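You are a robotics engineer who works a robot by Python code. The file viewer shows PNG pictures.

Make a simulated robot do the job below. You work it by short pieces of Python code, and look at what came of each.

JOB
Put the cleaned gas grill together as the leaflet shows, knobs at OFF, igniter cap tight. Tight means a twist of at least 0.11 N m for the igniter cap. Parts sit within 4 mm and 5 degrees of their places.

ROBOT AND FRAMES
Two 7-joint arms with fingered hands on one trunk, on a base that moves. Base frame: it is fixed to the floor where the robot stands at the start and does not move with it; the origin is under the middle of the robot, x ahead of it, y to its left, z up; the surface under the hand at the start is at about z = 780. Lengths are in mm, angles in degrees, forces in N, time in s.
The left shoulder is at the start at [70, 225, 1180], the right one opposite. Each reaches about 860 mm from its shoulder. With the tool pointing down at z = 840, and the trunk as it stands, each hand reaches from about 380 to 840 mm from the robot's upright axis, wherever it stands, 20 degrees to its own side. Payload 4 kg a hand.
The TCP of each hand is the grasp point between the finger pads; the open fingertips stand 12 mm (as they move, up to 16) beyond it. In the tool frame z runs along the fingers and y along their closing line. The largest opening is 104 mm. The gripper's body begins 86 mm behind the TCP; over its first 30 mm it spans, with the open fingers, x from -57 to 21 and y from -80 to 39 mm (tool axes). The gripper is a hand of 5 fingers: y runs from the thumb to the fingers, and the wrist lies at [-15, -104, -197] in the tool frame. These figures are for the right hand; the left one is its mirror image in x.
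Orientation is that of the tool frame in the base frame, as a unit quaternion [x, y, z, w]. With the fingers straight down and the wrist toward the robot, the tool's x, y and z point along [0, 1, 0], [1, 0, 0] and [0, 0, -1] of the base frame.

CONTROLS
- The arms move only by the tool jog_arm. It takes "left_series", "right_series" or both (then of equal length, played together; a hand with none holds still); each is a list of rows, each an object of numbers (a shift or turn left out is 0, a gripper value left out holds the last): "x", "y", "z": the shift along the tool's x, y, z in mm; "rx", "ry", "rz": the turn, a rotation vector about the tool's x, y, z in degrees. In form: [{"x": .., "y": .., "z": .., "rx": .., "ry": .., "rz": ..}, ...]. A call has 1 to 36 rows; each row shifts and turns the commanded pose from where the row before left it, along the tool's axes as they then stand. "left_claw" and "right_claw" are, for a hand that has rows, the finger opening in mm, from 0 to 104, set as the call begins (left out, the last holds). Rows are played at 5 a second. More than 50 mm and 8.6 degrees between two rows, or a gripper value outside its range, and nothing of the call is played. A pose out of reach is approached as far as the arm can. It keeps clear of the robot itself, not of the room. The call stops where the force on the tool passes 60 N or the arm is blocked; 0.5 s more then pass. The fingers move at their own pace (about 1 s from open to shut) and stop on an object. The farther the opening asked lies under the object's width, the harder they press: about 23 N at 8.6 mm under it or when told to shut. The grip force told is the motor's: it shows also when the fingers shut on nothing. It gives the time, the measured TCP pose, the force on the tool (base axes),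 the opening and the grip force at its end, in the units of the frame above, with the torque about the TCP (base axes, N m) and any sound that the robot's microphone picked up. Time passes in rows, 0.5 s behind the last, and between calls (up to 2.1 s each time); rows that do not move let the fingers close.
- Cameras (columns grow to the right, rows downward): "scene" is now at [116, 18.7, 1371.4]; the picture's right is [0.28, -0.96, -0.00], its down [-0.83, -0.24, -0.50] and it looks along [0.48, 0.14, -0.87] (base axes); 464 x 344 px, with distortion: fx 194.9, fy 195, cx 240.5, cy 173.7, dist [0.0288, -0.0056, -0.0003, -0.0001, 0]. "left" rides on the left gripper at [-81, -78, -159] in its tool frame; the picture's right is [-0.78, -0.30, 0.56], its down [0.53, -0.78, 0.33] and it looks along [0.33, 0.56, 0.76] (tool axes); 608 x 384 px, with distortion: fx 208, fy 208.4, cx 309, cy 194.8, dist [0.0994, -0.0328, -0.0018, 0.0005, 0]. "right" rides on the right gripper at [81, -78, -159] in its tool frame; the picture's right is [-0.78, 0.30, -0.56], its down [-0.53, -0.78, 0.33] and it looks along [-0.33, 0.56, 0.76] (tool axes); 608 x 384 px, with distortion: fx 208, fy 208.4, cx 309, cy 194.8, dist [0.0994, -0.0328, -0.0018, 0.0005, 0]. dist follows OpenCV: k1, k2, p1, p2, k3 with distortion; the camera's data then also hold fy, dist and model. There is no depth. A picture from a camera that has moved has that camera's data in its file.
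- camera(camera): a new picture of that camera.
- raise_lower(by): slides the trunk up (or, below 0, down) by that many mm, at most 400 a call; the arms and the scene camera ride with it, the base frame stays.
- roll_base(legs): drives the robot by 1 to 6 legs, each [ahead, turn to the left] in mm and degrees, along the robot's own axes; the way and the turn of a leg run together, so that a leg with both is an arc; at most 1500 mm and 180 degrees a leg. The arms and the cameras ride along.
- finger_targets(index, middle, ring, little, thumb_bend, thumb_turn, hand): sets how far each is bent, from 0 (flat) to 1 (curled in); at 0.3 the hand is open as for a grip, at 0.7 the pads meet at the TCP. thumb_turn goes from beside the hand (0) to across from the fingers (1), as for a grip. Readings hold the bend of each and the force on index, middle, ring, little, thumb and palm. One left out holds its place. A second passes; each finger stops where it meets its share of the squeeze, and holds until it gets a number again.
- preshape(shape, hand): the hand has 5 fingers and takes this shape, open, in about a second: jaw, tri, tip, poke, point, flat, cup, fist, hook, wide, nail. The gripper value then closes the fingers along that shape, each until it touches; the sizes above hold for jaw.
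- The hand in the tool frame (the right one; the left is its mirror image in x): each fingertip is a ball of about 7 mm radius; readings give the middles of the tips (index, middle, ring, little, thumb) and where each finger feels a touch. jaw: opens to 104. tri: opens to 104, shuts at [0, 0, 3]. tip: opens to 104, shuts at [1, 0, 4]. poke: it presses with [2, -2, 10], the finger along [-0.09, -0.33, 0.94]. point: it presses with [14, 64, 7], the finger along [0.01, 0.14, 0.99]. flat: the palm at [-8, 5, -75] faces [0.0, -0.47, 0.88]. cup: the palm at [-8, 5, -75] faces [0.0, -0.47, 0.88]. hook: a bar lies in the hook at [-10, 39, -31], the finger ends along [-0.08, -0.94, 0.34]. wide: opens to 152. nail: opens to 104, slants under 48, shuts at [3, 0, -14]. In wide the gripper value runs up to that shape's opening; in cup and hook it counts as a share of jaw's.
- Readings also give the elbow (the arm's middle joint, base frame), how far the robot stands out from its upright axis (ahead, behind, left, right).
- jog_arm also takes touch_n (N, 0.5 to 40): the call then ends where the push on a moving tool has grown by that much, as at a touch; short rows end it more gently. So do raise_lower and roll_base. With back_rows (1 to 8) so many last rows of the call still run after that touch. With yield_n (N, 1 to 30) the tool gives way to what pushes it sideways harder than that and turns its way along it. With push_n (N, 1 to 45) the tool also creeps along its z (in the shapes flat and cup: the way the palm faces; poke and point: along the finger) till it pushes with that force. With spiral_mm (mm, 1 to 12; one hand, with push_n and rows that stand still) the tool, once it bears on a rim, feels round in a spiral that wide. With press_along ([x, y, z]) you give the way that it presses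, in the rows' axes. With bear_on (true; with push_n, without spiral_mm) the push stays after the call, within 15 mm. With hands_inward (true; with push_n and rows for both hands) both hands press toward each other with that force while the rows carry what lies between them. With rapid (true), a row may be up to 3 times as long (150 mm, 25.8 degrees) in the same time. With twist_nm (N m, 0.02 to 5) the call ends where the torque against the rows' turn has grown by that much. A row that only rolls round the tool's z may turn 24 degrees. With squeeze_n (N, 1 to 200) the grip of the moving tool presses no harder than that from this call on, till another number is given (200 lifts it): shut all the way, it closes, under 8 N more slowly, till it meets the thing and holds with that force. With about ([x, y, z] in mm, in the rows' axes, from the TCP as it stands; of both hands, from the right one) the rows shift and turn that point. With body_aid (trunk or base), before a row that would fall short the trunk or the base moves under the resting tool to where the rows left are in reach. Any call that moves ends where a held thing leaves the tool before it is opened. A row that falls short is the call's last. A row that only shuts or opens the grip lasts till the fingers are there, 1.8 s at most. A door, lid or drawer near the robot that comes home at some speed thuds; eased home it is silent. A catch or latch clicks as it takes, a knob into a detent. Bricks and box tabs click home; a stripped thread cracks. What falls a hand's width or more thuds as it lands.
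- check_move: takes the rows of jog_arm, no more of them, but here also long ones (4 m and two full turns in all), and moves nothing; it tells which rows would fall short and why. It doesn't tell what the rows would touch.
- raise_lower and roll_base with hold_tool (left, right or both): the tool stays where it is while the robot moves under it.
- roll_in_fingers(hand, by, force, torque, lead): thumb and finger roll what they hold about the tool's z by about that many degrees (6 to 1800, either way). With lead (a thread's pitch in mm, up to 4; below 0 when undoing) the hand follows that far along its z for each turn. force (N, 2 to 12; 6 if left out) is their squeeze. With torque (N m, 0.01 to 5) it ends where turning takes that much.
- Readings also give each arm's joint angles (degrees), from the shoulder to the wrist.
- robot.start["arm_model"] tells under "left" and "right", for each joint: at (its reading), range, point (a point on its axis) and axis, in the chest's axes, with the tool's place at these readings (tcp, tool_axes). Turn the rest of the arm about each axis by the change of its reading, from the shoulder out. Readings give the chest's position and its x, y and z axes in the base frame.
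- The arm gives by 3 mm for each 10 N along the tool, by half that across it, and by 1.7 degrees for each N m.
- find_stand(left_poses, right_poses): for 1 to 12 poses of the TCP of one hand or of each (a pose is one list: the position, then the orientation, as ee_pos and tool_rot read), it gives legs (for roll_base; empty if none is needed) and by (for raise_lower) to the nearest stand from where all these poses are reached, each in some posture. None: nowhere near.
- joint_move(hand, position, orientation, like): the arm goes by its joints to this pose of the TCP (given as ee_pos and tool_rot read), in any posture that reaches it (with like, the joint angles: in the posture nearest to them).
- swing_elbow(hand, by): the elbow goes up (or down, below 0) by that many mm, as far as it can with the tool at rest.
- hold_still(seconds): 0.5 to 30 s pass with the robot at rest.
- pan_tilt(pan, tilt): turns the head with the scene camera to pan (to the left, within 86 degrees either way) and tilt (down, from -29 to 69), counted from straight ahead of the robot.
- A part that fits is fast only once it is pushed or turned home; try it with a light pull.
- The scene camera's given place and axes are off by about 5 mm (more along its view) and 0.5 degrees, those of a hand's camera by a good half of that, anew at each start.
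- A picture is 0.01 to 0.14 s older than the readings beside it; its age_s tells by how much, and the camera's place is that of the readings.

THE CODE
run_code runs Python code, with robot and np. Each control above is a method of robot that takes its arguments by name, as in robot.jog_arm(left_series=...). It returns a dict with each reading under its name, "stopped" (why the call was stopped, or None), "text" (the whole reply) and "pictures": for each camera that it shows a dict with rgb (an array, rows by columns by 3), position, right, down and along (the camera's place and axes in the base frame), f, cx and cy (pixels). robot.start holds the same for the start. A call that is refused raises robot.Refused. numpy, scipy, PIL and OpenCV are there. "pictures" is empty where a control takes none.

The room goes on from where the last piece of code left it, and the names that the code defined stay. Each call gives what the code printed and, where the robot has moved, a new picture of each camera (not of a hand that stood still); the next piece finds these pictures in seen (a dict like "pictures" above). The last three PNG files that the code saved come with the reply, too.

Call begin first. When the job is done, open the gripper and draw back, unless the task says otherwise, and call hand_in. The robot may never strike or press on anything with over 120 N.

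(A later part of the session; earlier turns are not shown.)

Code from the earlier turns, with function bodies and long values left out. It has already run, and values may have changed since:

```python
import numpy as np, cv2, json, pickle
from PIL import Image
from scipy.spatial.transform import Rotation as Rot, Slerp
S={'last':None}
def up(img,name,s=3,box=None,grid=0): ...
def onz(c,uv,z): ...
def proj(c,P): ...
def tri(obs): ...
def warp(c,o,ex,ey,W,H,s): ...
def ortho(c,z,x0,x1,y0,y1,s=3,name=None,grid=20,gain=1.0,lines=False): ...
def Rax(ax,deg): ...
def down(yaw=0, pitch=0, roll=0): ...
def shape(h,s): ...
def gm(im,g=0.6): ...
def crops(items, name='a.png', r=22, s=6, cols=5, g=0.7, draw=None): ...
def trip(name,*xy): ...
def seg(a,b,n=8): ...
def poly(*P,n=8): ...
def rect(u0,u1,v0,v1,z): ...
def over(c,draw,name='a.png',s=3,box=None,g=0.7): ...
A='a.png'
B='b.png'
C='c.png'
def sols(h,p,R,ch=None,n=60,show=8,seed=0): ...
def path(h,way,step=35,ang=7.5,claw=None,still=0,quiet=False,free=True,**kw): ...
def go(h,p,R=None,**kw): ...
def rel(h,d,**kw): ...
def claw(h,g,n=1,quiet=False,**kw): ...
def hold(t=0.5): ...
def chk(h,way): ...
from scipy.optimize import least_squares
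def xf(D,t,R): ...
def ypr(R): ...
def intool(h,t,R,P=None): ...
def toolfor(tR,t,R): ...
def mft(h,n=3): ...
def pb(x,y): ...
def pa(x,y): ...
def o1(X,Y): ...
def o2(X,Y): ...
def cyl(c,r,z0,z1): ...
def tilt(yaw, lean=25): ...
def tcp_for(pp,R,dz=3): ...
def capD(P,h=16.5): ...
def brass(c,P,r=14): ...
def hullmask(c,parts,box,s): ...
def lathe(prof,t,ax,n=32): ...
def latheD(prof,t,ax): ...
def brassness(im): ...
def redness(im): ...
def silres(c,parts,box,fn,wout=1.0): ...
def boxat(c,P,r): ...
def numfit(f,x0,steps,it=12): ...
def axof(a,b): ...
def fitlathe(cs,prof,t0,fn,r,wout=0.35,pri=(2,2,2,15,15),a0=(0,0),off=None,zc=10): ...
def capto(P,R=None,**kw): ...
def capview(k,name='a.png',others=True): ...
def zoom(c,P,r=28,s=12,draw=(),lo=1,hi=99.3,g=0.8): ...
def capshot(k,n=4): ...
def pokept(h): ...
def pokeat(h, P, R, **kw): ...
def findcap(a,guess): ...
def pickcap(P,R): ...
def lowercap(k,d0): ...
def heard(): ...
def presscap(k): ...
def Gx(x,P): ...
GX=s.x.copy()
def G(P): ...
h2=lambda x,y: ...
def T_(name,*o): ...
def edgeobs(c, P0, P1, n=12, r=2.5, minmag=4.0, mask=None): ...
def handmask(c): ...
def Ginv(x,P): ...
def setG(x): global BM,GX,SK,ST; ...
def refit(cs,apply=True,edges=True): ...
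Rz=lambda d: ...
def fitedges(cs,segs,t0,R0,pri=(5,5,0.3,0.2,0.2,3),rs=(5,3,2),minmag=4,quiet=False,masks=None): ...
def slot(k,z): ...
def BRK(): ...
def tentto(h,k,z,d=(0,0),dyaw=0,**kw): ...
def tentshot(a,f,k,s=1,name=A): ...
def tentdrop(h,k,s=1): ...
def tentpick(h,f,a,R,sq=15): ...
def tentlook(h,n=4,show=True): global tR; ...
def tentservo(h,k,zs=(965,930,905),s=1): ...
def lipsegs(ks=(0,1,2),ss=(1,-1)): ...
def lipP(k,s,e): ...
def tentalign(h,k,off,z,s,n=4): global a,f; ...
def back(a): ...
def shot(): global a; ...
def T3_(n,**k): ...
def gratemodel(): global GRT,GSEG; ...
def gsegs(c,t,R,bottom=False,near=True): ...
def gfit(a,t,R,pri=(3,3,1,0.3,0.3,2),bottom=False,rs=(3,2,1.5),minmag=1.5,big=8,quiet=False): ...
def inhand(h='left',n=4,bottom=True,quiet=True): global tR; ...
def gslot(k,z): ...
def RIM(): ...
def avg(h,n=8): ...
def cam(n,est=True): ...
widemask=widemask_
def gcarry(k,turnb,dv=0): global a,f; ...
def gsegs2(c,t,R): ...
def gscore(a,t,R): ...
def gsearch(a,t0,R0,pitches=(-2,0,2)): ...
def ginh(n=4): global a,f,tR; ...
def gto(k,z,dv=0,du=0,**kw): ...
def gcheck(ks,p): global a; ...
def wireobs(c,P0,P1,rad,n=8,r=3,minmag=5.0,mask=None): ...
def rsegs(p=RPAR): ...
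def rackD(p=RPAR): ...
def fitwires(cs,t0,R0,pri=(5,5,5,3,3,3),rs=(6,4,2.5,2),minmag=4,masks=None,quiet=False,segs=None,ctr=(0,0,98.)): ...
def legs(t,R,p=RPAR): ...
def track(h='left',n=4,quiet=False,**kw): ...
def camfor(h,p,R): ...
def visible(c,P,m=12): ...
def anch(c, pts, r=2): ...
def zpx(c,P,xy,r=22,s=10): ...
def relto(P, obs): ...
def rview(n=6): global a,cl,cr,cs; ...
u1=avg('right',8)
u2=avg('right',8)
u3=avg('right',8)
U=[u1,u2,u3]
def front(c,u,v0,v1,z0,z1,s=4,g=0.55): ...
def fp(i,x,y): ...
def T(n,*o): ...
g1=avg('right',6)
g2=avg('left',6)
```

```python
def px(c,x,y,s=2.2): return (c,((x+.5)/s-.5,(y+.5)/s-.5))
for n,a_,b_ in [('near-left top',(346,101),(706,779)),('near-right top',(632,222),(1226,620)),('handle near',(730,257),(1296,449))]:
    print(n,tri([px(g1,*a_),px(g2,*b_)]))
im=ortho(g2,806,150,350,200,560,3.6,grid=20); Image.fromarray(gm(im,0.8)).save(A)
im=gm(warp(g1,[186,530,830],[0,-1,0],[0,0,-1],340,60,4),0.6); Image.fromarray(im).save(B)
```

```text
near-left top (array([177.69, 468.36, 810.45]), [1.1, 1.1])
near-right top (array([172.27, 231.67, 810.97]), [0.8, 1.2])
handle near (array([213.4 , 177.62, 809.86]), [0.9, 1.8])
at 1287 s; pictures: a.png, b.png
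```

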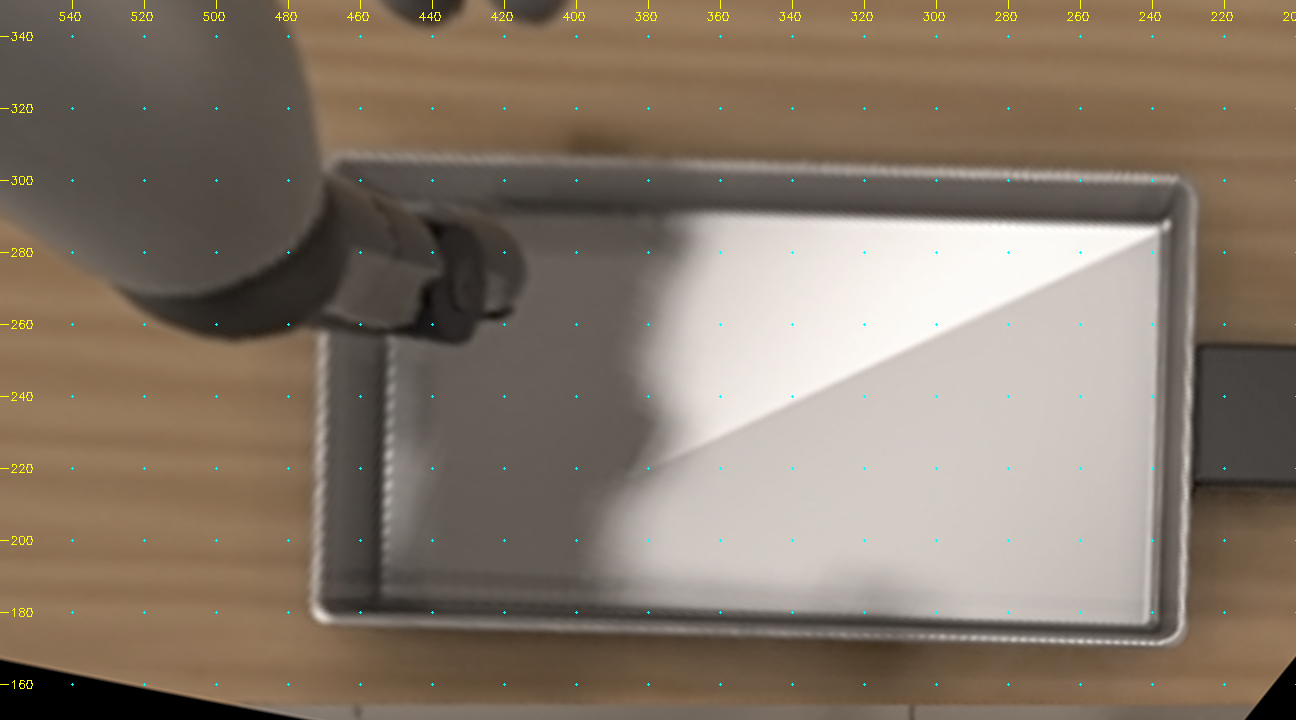

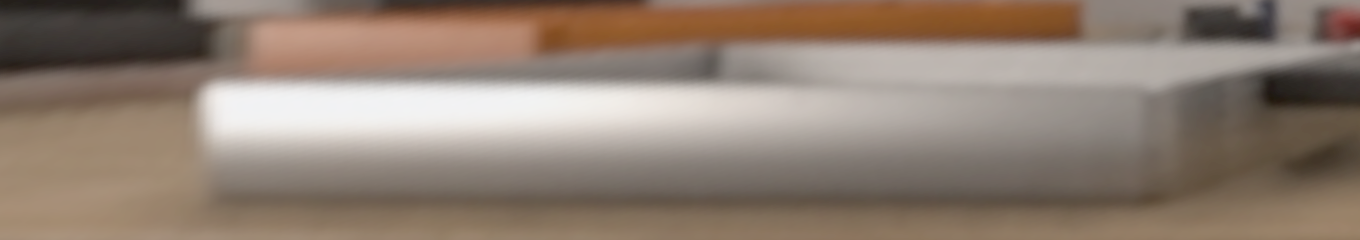

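```python
TRL,TRW,TRH=240.,128.,30.
# tray frame: origin bottom centre, +x toward the rear end (away from the handle)
def trayD():
    l,w=TRL/2,TRW/2
    return [rect(-l,l,-w,w,TRH),rect(-l,l,-w,w,0),poly([-l,20,TRH-1],[-l-52,20,TRH-1],[-l-52,-20,TRH-1],[-l,-20,TRH-1])]
def traysegs():
    l,w=TRL/2,TRW/2
    return [([-l+12,s*w,TRH],[l-12,s*w,TRH],16) for s in(1,-1)]+[([s*l,-w+10,TRH],[s*l,w-10,TRH],10) for s in(1,-1)]+[([-l-5,s*20,TRH-1],[-l-47,s*20,TRH-1],5) for s in(1,-1)]+[([-l-52,-15,TRH-1],[-l-52,15,TRH-1],4)]
TY=(np.array([238.7,349.5,780.]),Rax([0,0,1],90-1.3))
TY=fitedges([g2],traysegs(),*TY,pri=(5,5,0.3,0.1,0.1,3),rs=(4,3,2))
over(g2,xf(trayD(),*TY),A,3.2,box=(260,130,608,384)); over(g1,xf(trayD(),*TY),B,5,box=(140,20,380,150))
go('right',[40,-150,760],down(0,30,20),step=35,ang=5,quiet=True)
shape('left','wide')
for g in (152,128):
    r=claw('left',g,n=3,quiet=True); print(g,r['left_finger_gap'],r['left_fingertips'])
r=claw('left',150,n=2,quiet=True)
```

```text
fit [237.7 349.7 779.7] ypr [88.54  0.02  0.01] n 55 med 0.28
152 151.1 [[-5.6, 82.8, -13.6], [10.8, 83.6, -12.8], [26.6, 83.7, -17.0], [45.5, 74.4, -35.2], [-2.0, -84.1, -15.5]]
128 127.1 [[-6.3, 70.9, -4.2], [11.0, 71.7, -2.9], [27.2, 72.4, -6.5], [43.6, 68.1, -27.2], [-0.5, -71.3, -5.7]]
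at 1294 s; pictures: scene, right, left, a.png, b.png
```

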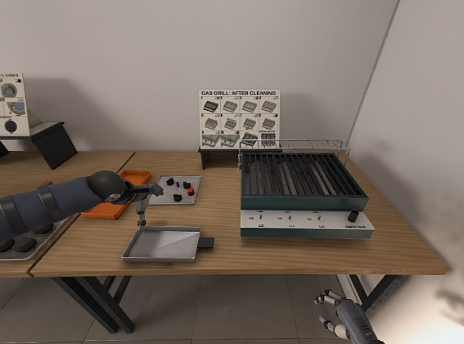

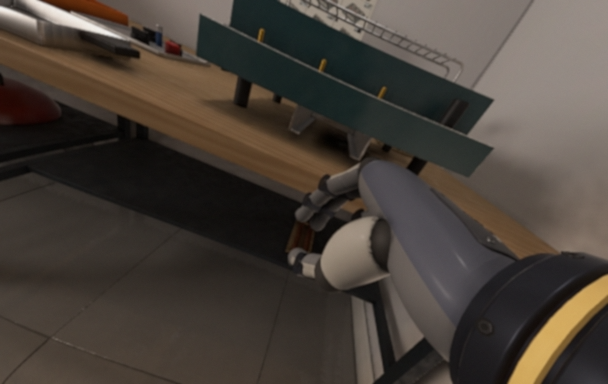

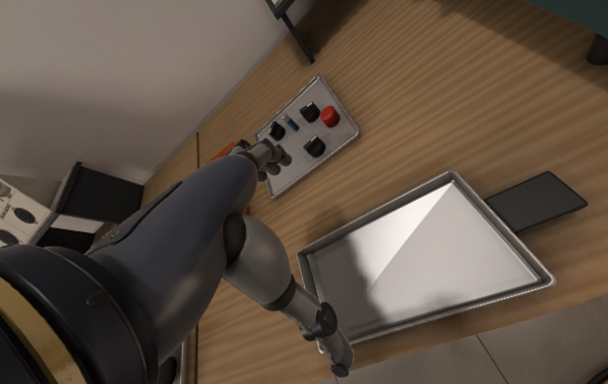

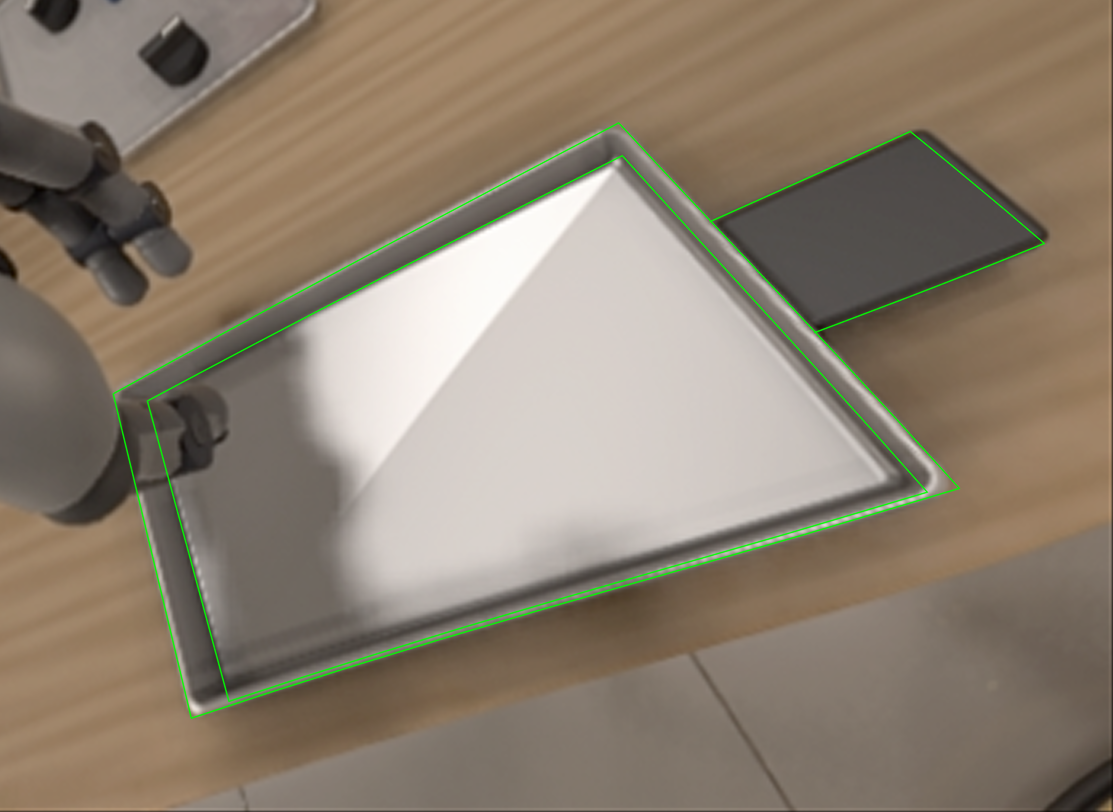

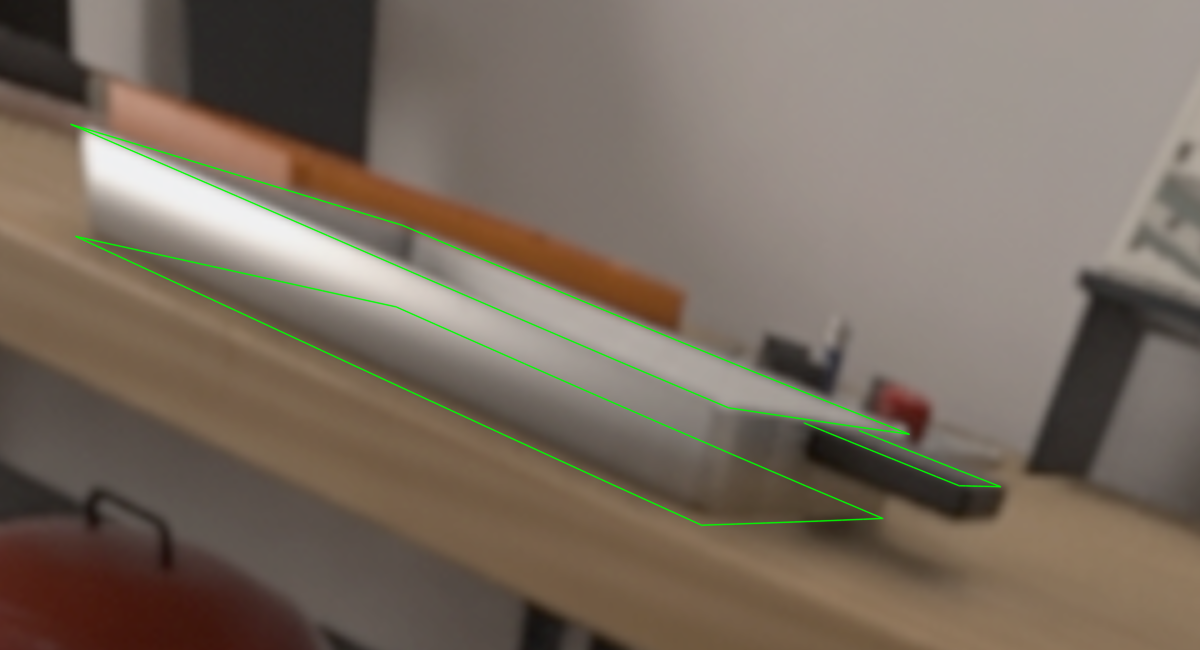

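```python
Rg=down(ypr(TY[1])[0]-90); pg=TY[0]+TY[1]@[-22,0,0]; pg[2]=796.5; print(pg)
go('left',pg+[0,0,45],Rg,step=25,quiet=True)
go('left',pg,Rg,step=8,touch_n=3)
hold(0.5); c=avg('left',3); t_=fitedges([c],traysegs(),*TY,pri=(5,5,0.3,0.1,0.1,3),rs=(4,3,2),masks=[widemask(c)])
print('tray in tool',intool('left',*t_,c['tool'])[0])
r=claw('left',100,n=3,squeeze_n=18)
print(r['left_fingertips'])
c=avg('left',4); cT0=c; TY1=fitedges([c],traysegs(),*t_,pri=(5,5,0.3,0.1,0.1,3),rs=(4,3,2),masks=[widemask(c)])
over(c,xf(trayD(),*TY1),A,2.2); cr=avg('right',4); over(cr,[],B,5,box=(0,0,240,130))
```

```text
[237.1  327.67 796.5 ]
L t 1297.7 stop: None | p [235.3 327.3 796.4] z [-0. -0. -1.] y [ 1.   -0.03 -0.  ] F [-0.1  0.1  0.1] T [ 0.01 -0.01 -0.02] gap 150.1 grip 0.1 ff [0.0, 0.1, 0.0, 0.0, 0.0, 0.0] elb [ -67.  560. 1109.]
   >> left joints allow a turn about the tool's z of: [30.0, -150.0]
fit [237.8 349.2 778.7] ypr [88.69  0.03  0.01] n 40 med 0.15
tray in tool [21.96  1.98 17.6 ]
L t 1299.5 stop: None | p [236.7 328.6 797.4] z [ 0.01 -0.   -1.  ] y [ 1.   -0.03  0.01] F [1.3 0.8 3.9] T [-0.03 -0.19  0.03] gap 127.3 grip 17.5 ff [12.2, 5.6, 2.3, 0.0, 18.1, 0.0] elb [ -64.  560. 1105.]
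   >> left_mean force: [0.96, 0.11, 2.2] | left_touch: [[-6.9, 64.3, -12.2], [11.5, 65.2, -2.7], [27.9, 64.7, -9.8], -, [0.4, -64.7, -13.4]] | right_mean force: [0.19, -0.04, 0.04] | left joints allow a turn about the tool's z of: [30.0, -150.0]
[[-6.8, 70.9, -4.5], [11.1, 69.3, -3.9], [26.6, 70.4, -5.8], [44.8, 61.3, -21.8], [-1.1, -72.1, -4.6]]
fit [237.1 349.5 778.5] ypr [88.69  0.04  0.01] n 40 med 0.27
at 1300 s; pictures: scene, left, a.png, b.png
```

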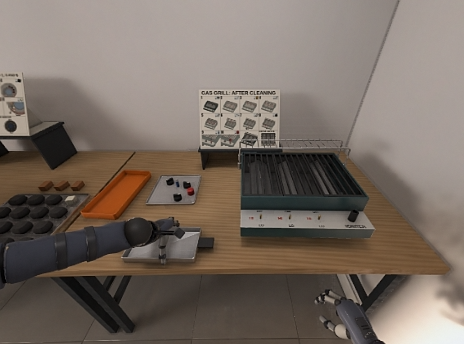

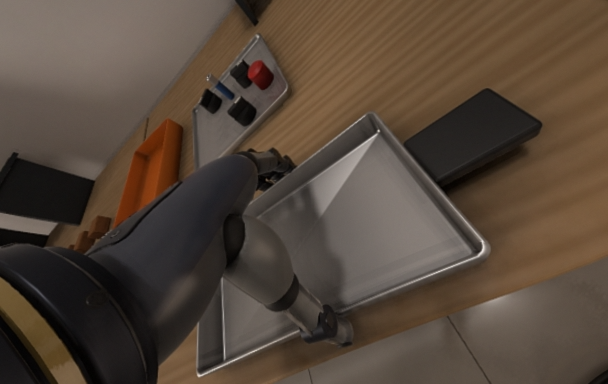

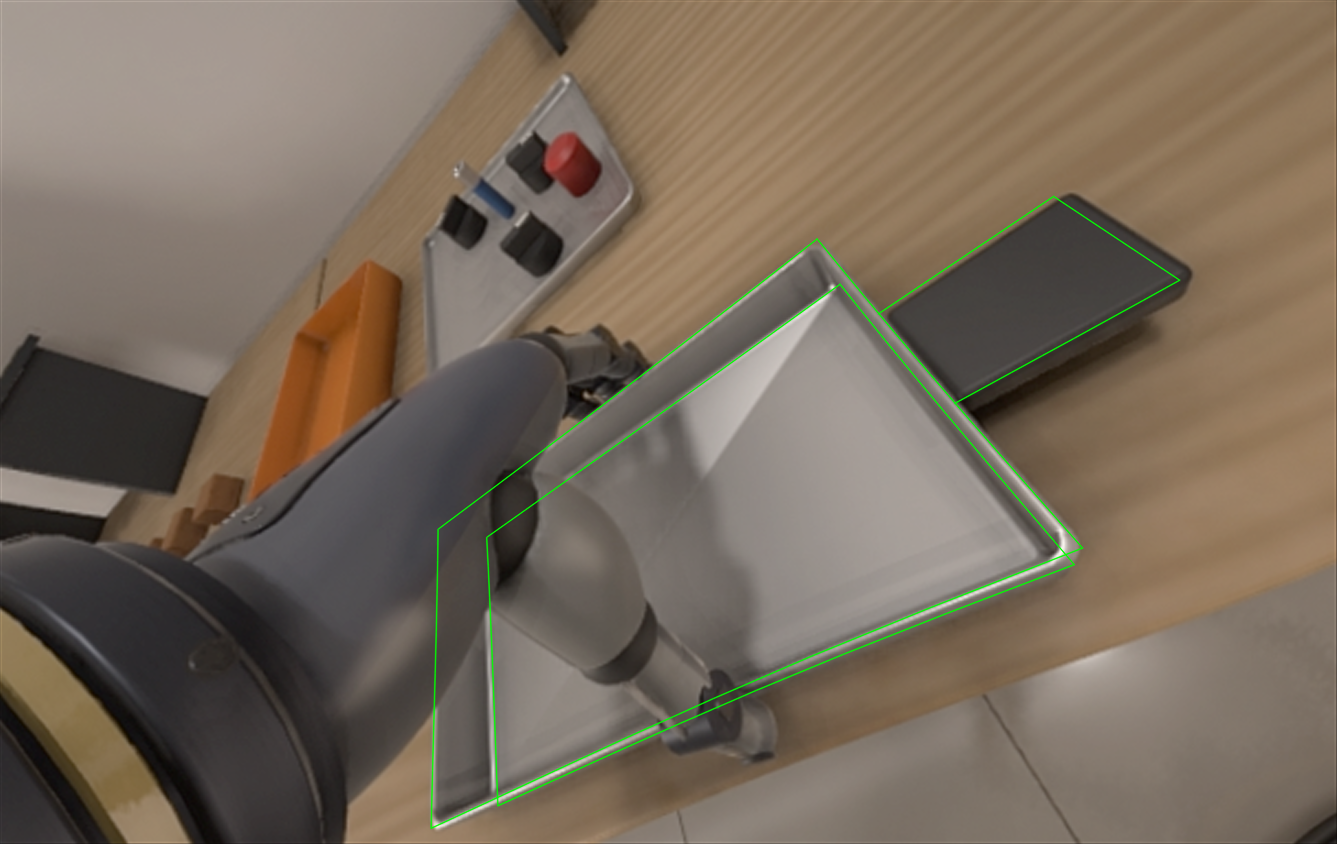

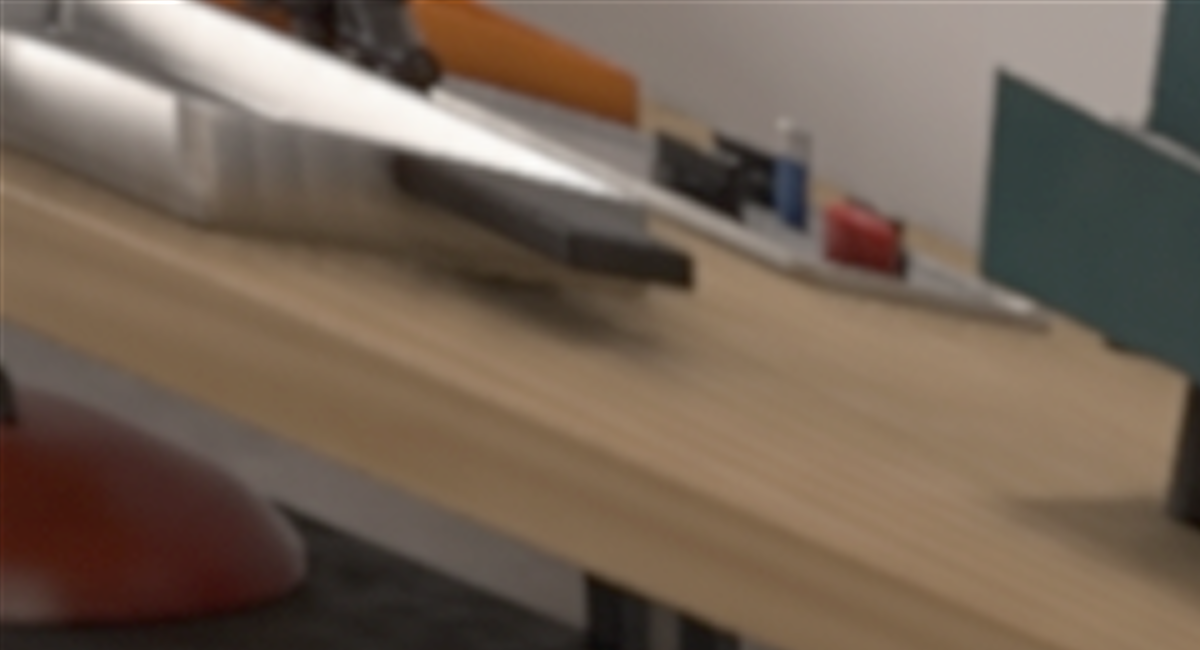

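```python
def traysegs():
    l,w=TRL/2,TRW/2
    return [([-l+12,s*w,TRH],[l-12,s*w,TRH],24) for s in(1,-1)]+[([s*l,-w+10,TRH],[s*l,w-10,TRH],12) for s in(1,-1)]
def ttrack(rs=(6,4,3,2),extra=()):
    c=avg('left',4); p,R=c['tool']; tR=S['ty']
    a=fitedges([c,*extra],traysegs(),p+R@tR[0],R@tR[1],pri=(4,4,4,3,3,3),rs=rs,masks=[widemask(c)]+[handmask(e) for e in extra]); S['ty']=intool('left',*a,c['tool'])
    print(' in tool',S['ty'][0].round(1),ypr(Rax([1,0,0],180)@S['ty'][1]).round(2)); return c,a
S['ty']=intool('left',*TY1,cT0['tool'])
rel('left',[0,0,20],step=4)
F,Tq=mft('left',4)
c,a=ttrack(); over(c,xf(trayD(),*a),A,2.2)
cr=avg('right',4); over(cr,xf(trayD(),*a),B,5,box=(0,0,240,130))
```

```text
L t 1300.9 stop: None | p [237.  327.6 815.7] z [ 0. -0. -1.] y [ 1.   -0.03  0.  ] F [ 0.1 -0.7 -3.4] T [-0.03 -0.01 -0.02] gap 124.6 grip 17.7 ff [13.1, 6.2, 2.6, 0.0, 22.0, 0.1] elb [ -65.  563. 1116.]
   >> left_touch: [[-6.5, 66.3, -10.8], [11.6, 66.2, -2.1], [27.5, 66.2, -8.2], -, [0.8, -64.7, -12.0]] | left joints allow a turn about the tool's z of: [30.0, -140.0]
  F [-0.03  0.24 -3.26] T [-0.01  0.   -0.  ] p [237.1 327.5 815.4] cmd [236.8 327.6 816.3]
fit [237.1 349.2 794.8] ypr [89.08 -2.3   0.23] n 43 med 0.09
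 in tool [22.3 -0.1 20.7] [ 0.92 -2.54  0.35]
at 1303 s; pictures: scene, left, a.png, b.png
```

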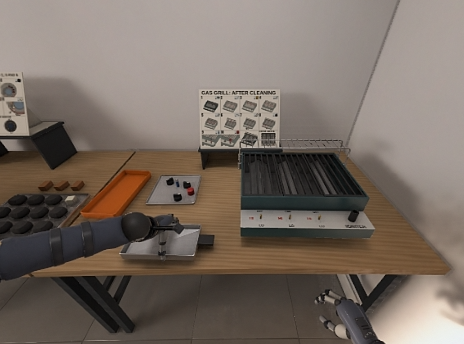

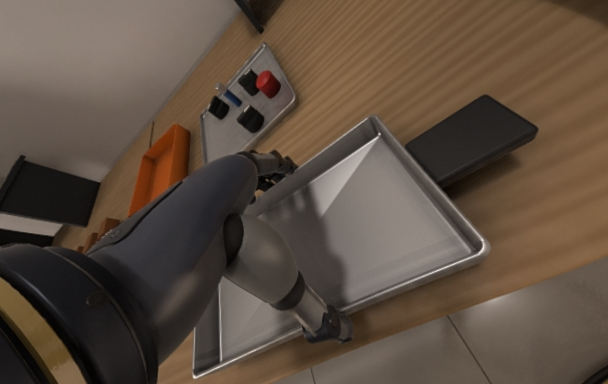

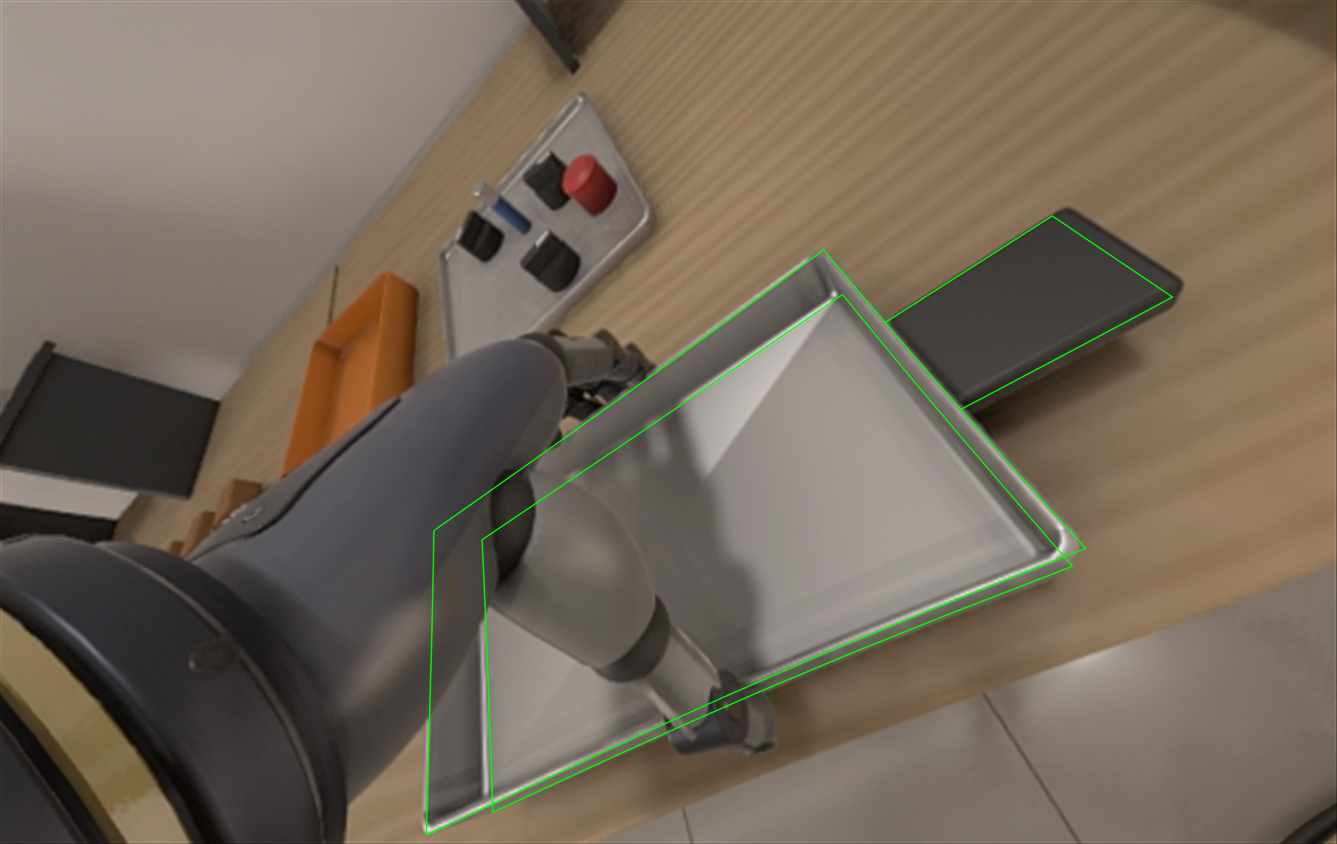

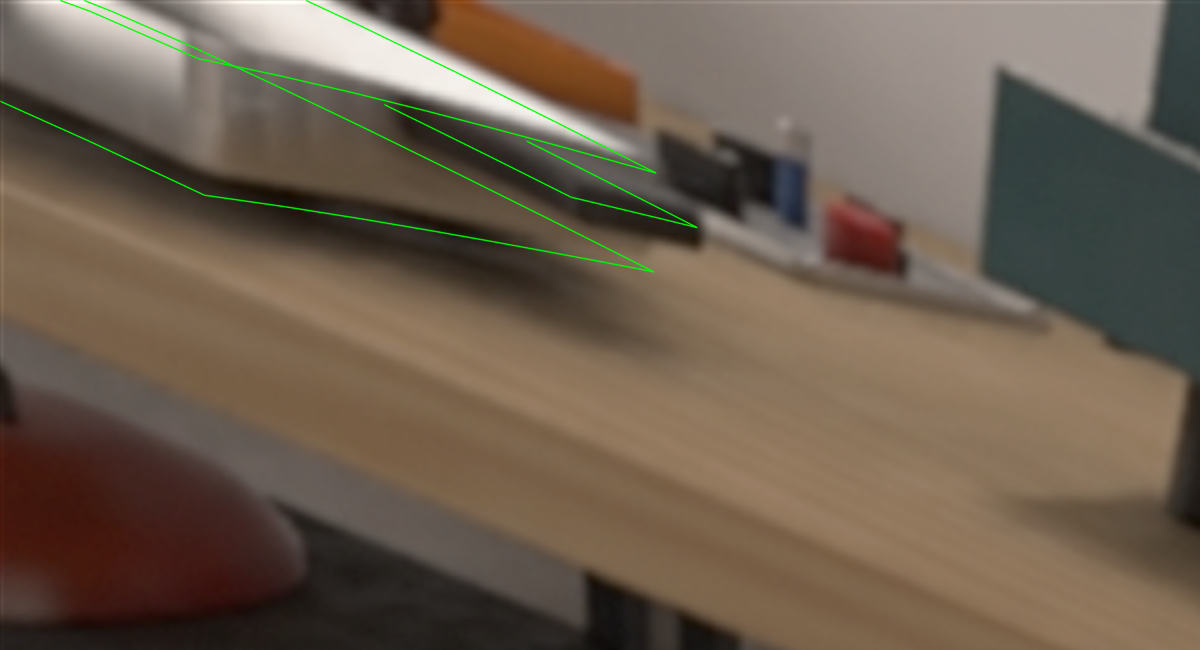

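```python
hold(2); c,a=ttrack(); print(S['last']['left_touch'])
hold(2); c,a=ttrack(); print(S['last']['left_touch'])
RAILC=G([262,-140.3,796.3]); GY=GX[2]; print(RAILC)
eu=Rax([0,0,1],GY)@[1,0,0]; ev=Rax([0,0,1],GY)@[0,1,0]
def traypose(pen,dz=3,dv=0,pitch=0):
    R=Rax([0,0,1],GY)@(Rax([0,1,0],-pitch) if pitch else np.eye(3)); return RAILC+eu*pen+ev*dv+[0,0,dz]-R@[TRL/2,0,0],R
pI,RI=toolfor(S['ty'],*traypose(-20)); print(pI,RI)
way=[(np.array([190,300,835.]),Rax([0,0,1],60)@RI),(np.array([110,230,828.]),RI),(pI+[0,0,3],RI),(pI+eu*62,RI)]
chk('left',way)
sols('left',pI,RI,show=4)
cs=cam('scene'); 
for c_,uv in ((g2,(1050/2.2,735/2.2)),(g2,(1330/2.2,651/2.2))): print(onz(c_,uv,780))
```

```text
fit [236.5 349.4 794.2] ypr [88.92 -2.    0.06] n 42 med 0.12
 in tool [22.5 -0.8 21.3] [ 0.76 -2.25  0.19]
[[-6.0, 65.2, -9.5], [11.6, 65.4, -2.2], [28.4, 64.8, -8.6], None, [0.2, -65.0, -11.9]]
fit [236.5 349.4 794.2] ypr [88.93 -1.97  0.12] n 43 med 0.12
 in tool [22.5 -0.8 21.3] [ 0.76 -2.22  0.25]
[[-6.2, 65.1, -10.7], [11.4, 65.0, -2.7], [28.5, 64.9, -8.4], None, [-0.2, -64.4, -11.0]]
[ 264.33 -141.07  796.3 ]
[ 102.69 -138.24  821.44] [[ 1.   -0.03 -0.04]
 [-0.03 -1.   -0.  ]
 [-0.04  0.   -1.  ]]
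every row is in reach
  q [  76.   -5. -101.   69.   95.  -42.  -22.] m 18.0 elb [  45.  256. 1093.] wr [ 129.  -34. 1018.]
  q [ 59.  -6. -77.  69.  72. -59. -25.] m 17.0 elb [  11.  254. 1014.] wr [ 129.  -34. 1017.]
  q [  52.   -8.  -66.   69. -117.   66.  152.] m 15.0 elb [-11. 242. 984.] wr [ 129.  -34. 1017.]
  q [ 48. -10. -60.  69.  57. -70. -31.] m 13.0 elb [-26. 232. 969.] wr [ 129.  -34. 1017.]
[150.94 307.24 780.  ]
[150.19 206.8  780.  ]
at 1307 s; pictures: scene
```

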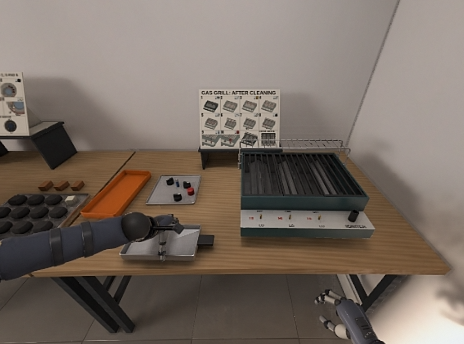

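```python
go('right',[75,-265,705],down(3,30,30),step=30,ang=5,quiet=True)
path('left',way[:2],step=15,ang=4)
c,a=ttrack()
pI,RI=toolfor(S['ty'],*traypose(-45,4))
go('left',pI,RI,step=15,ang=3)
pI,RI=toolfor(S['ty'],*traypose(-14,4))
go('left',pI,RI,step=6,touch_n=3)
hold(0.5); c,a=ttrack()
def railD():
    D=[]
    for s in(1,-1): D.append(poly(*[G([262,-140.3+s*y,z]) for y,z in ((49,796.3),(66.3,796.3),(66.3,836))])); D.append(seg(G([262,-140.3+s*66.3,796.3]),G([495,-140.3+s*66.3,796.3])))
    return D
cr=avg('right',6); over(c,xf(trayD(),*a)+railD(),A,2.2); over(cr,xf(trayD(),*a)+railD(),B,4,box=(100,0,440,200),g=0.55); over(cr,[],C,4,box=(100,0,440,200),g=0.55)
```

```text
L t 1313.6 stop: None | p [112.4 230.  829.4] z [-0.04 -0.01 -1.  ] y [-0.03 -1.    0.01] F [-0.  -0.1 -3.7] T [0.01 0.01 0.  ] gap 123.5 grip 18.0 ff [14.4, 6.6, 5.5, 0.0, 26.6, 0.0] elb [ -55.  556. 1126.]
   >> left_touch: [[-7.0, 66.4, -10.0], [11.4, 64.6, -2.7], [27.2, 65.3, -9.3], -, [-1.0, -64.4, -12.0]] | left joints allow a turn about the tool's z of: [150.0, -30.0]
fit [132.2 228.4 806.9] ypr [-1.92  1.53 -1.11] n 43 med 0.38
 in tool [22.   0.9 20.4] [-0.12 -0.96 -0.57]
L t 1319.2 stop: None | p [  78.7 -136.9  821.4] z [-0.02  0.01 -1.  ] y [-0.02 -1.   -0.01] F [ 0.5 -0.1 -3. ] T [-0.03  0.06  0.04] gap 122.6 grip 17.9 ff [14.7, 5.6, 5.2, 0.1, 25.2, 0.1] elb [  48.  265. 1093.]
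   >> left_touch: [[-5.5, 64.9, -9.7], [11.3, 64.2, -1.8], [27.2, 65.0, -8.0], -, [0.1, -65.1, -11.2]] | left joints allow a turn about the tool's z of: [50.0, -90.0]
L t 1321.1 stop: None | p [ 107.3 -136.8  821.4] z [-0.02  0.01 -1.  ] y [-0.02 -1.   -0.01] F [-0.6  0.9 -3.4] T [-0.03  0.01  0.04] gap 122.6 grip 18.1 ff [14.7, 5.5, 4.7, 0.0, 24.6, 0.0] elb [  40.  262. 1068.]
   >> left_touch: [[-7.4, 65.3, -8.5], [10.9, 64.1, -2.3], [27.2, 64.9, -8.0], -, [-0.4, -65.7, -11.3]] | left joints allow a turn about the tool's z of: [40.0, -90.0]
fit [ 129.1 -139.5  796.3] ypr [-1.65  0.28 -0.95] n 42 med 0.23
 in tool [21.8  1.7 25.4] [-0.13 -0.69 -1.23]
at 1322 s; pictures: scene, right, left, a.png, b.png, c.png
```

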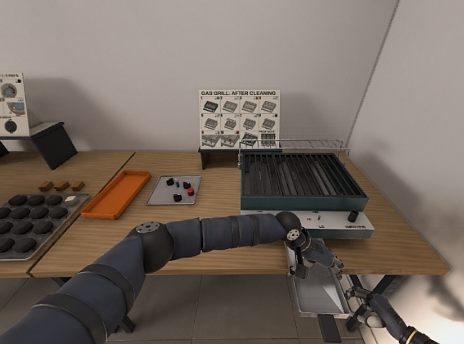

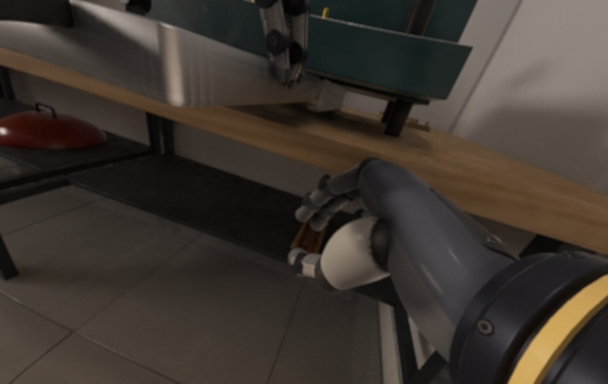

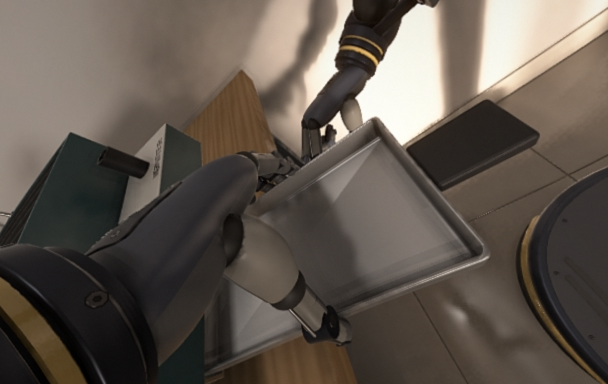

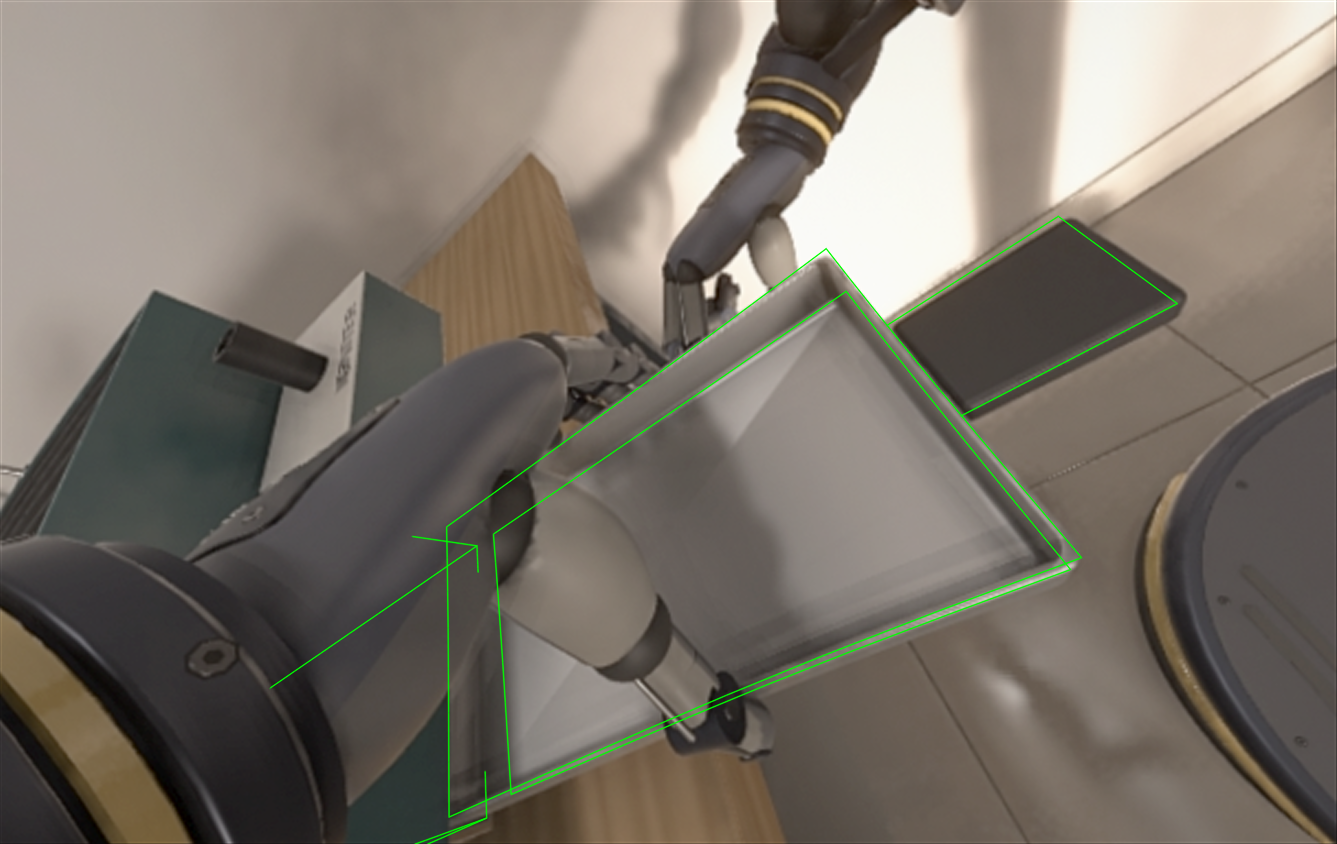

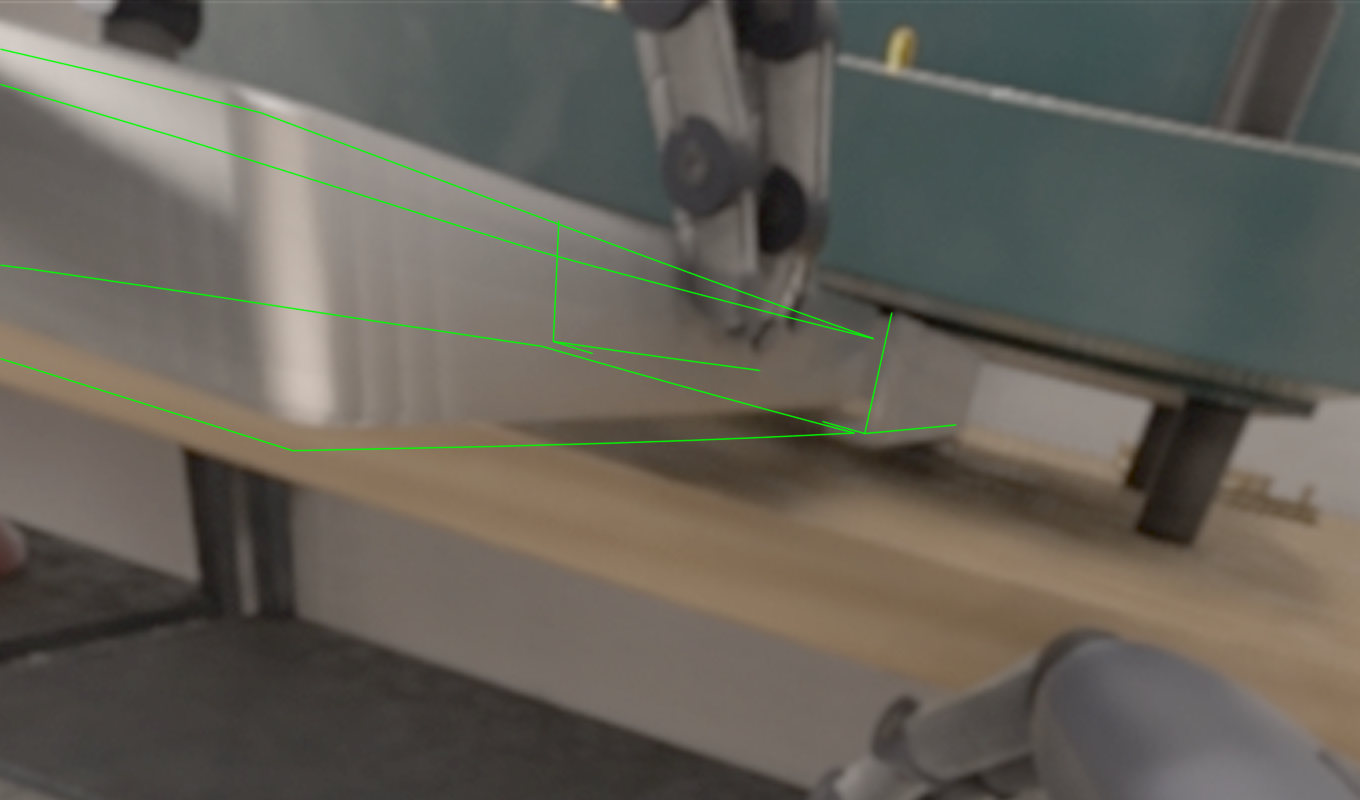

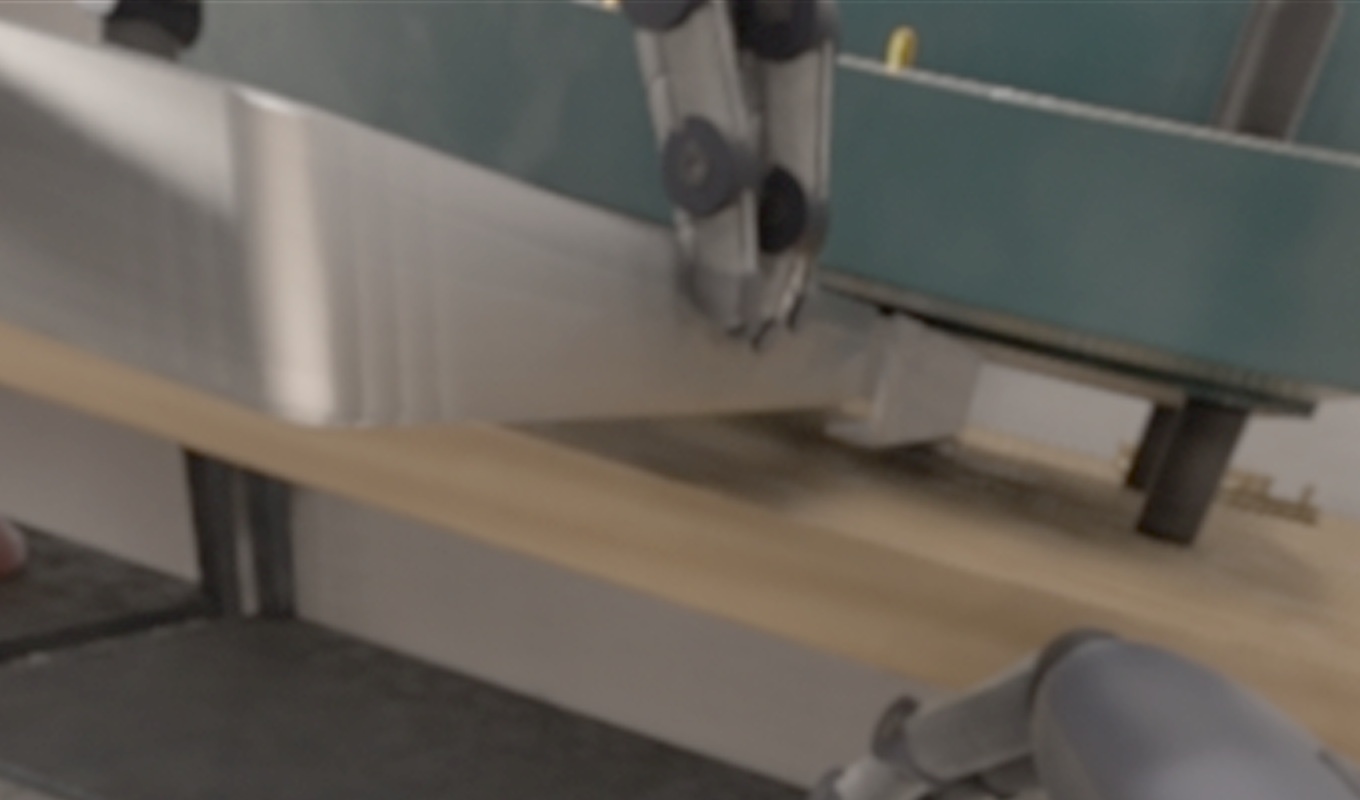

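```python
def fitmulti(items,t0,R0,pri=(4,4,4,3,3,3),rs=(6,4,3,2),minmag=4):
    # items: (cam,segs,mask,weight)
    t0=np.array(t0,float); x=np.zeros(6)
    def T(x): return t0+x[:3],Rot.from_rotvec(np.radians(x[3:])).as_matrix()@R0
    for r in rs:
        t,R=T(x); E=[]
        for c,segs,m,w in items:
            for a,b,n in segs: E+=[(c,R.T@(P-t),q,nn,w) for P,q,nn in edgeobs(c,t+R@np.array(a,float),t+R@np.array(b,float),n,r,minmag,m)]
        def f(x):
            t,R=T(x); return np.r_[[w*(proj(c,t+R@m)-q)@nn for c,m,q,nn,w in E],x/np.array(pri)]
        x=least_squares(f,x,loss='soft_l1',f_scale=0.5).x
    t,R=T(x); print('fit',t.round(1),'ypr',ypr(R).round(2),'n',len(E),'med',np.median(np.abs(f(x)[:-6])).round(2)); return t,R
l,w=TRL/2,TRW/2
segL=[([-l+12,s*w,TRH],[l-25,s*w,TRH],24) for s in(1,-1)]+[([-l,-w+10,TRH],[-l,w-10,TRH],12)]
segR=[([-l+10,-w,TRH],[-45,-w,TRH],10),([-l+10,-w+1,0],[l-15,-w+1,0],20),([-l,-w+8,TRH],[-l,-25,TRH],5),([-l+1,-w+8,0],[-l+1,0,0],6)]
def rearinfo(a):
    t,R=a; P=t+R@[l,0,0]; d=P-RAILC; print('pen',round(d@eu,1),'dv',round(d@ev,1),'dz',round(d[2],1),'yaw',round(ypr(R)[0]-GY,2),'pitch',round(-ypr(R)[1],2),'roll',round(ypr(R)[2],2)); return d@eu,d@ev,d[2]
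a=fitmulti([(c,segL,widemask(c),1),(cr,segR,handmask(cr),1)],a[0]+[0,0,4],a[1],rs=(7,5,3,2)); rearinfo(a)
S['ty']=intool('left',*a,c['tool'])
over(c,xf(trayD(),*a)+railD(),A,8,box=(170,310,330,384),g=0.5); over(cr,xf(trayD(),*a)+railD(),B,4,box=(100,0,440,200),g=0.55);over(c,[],C,8,box=(170,310,330,384),g=0.5)
```

```text
fit [ 130.6 -137.   803.8] ypr [-2.11 -1.23  1.24] n 77 med 0.35
pen -13.8 dv -0.7 dz 10.1 yaw -0.96 pitch 1.23 roll 1.24
at 1322 s; pictures: a.png, b.png, c.png
```

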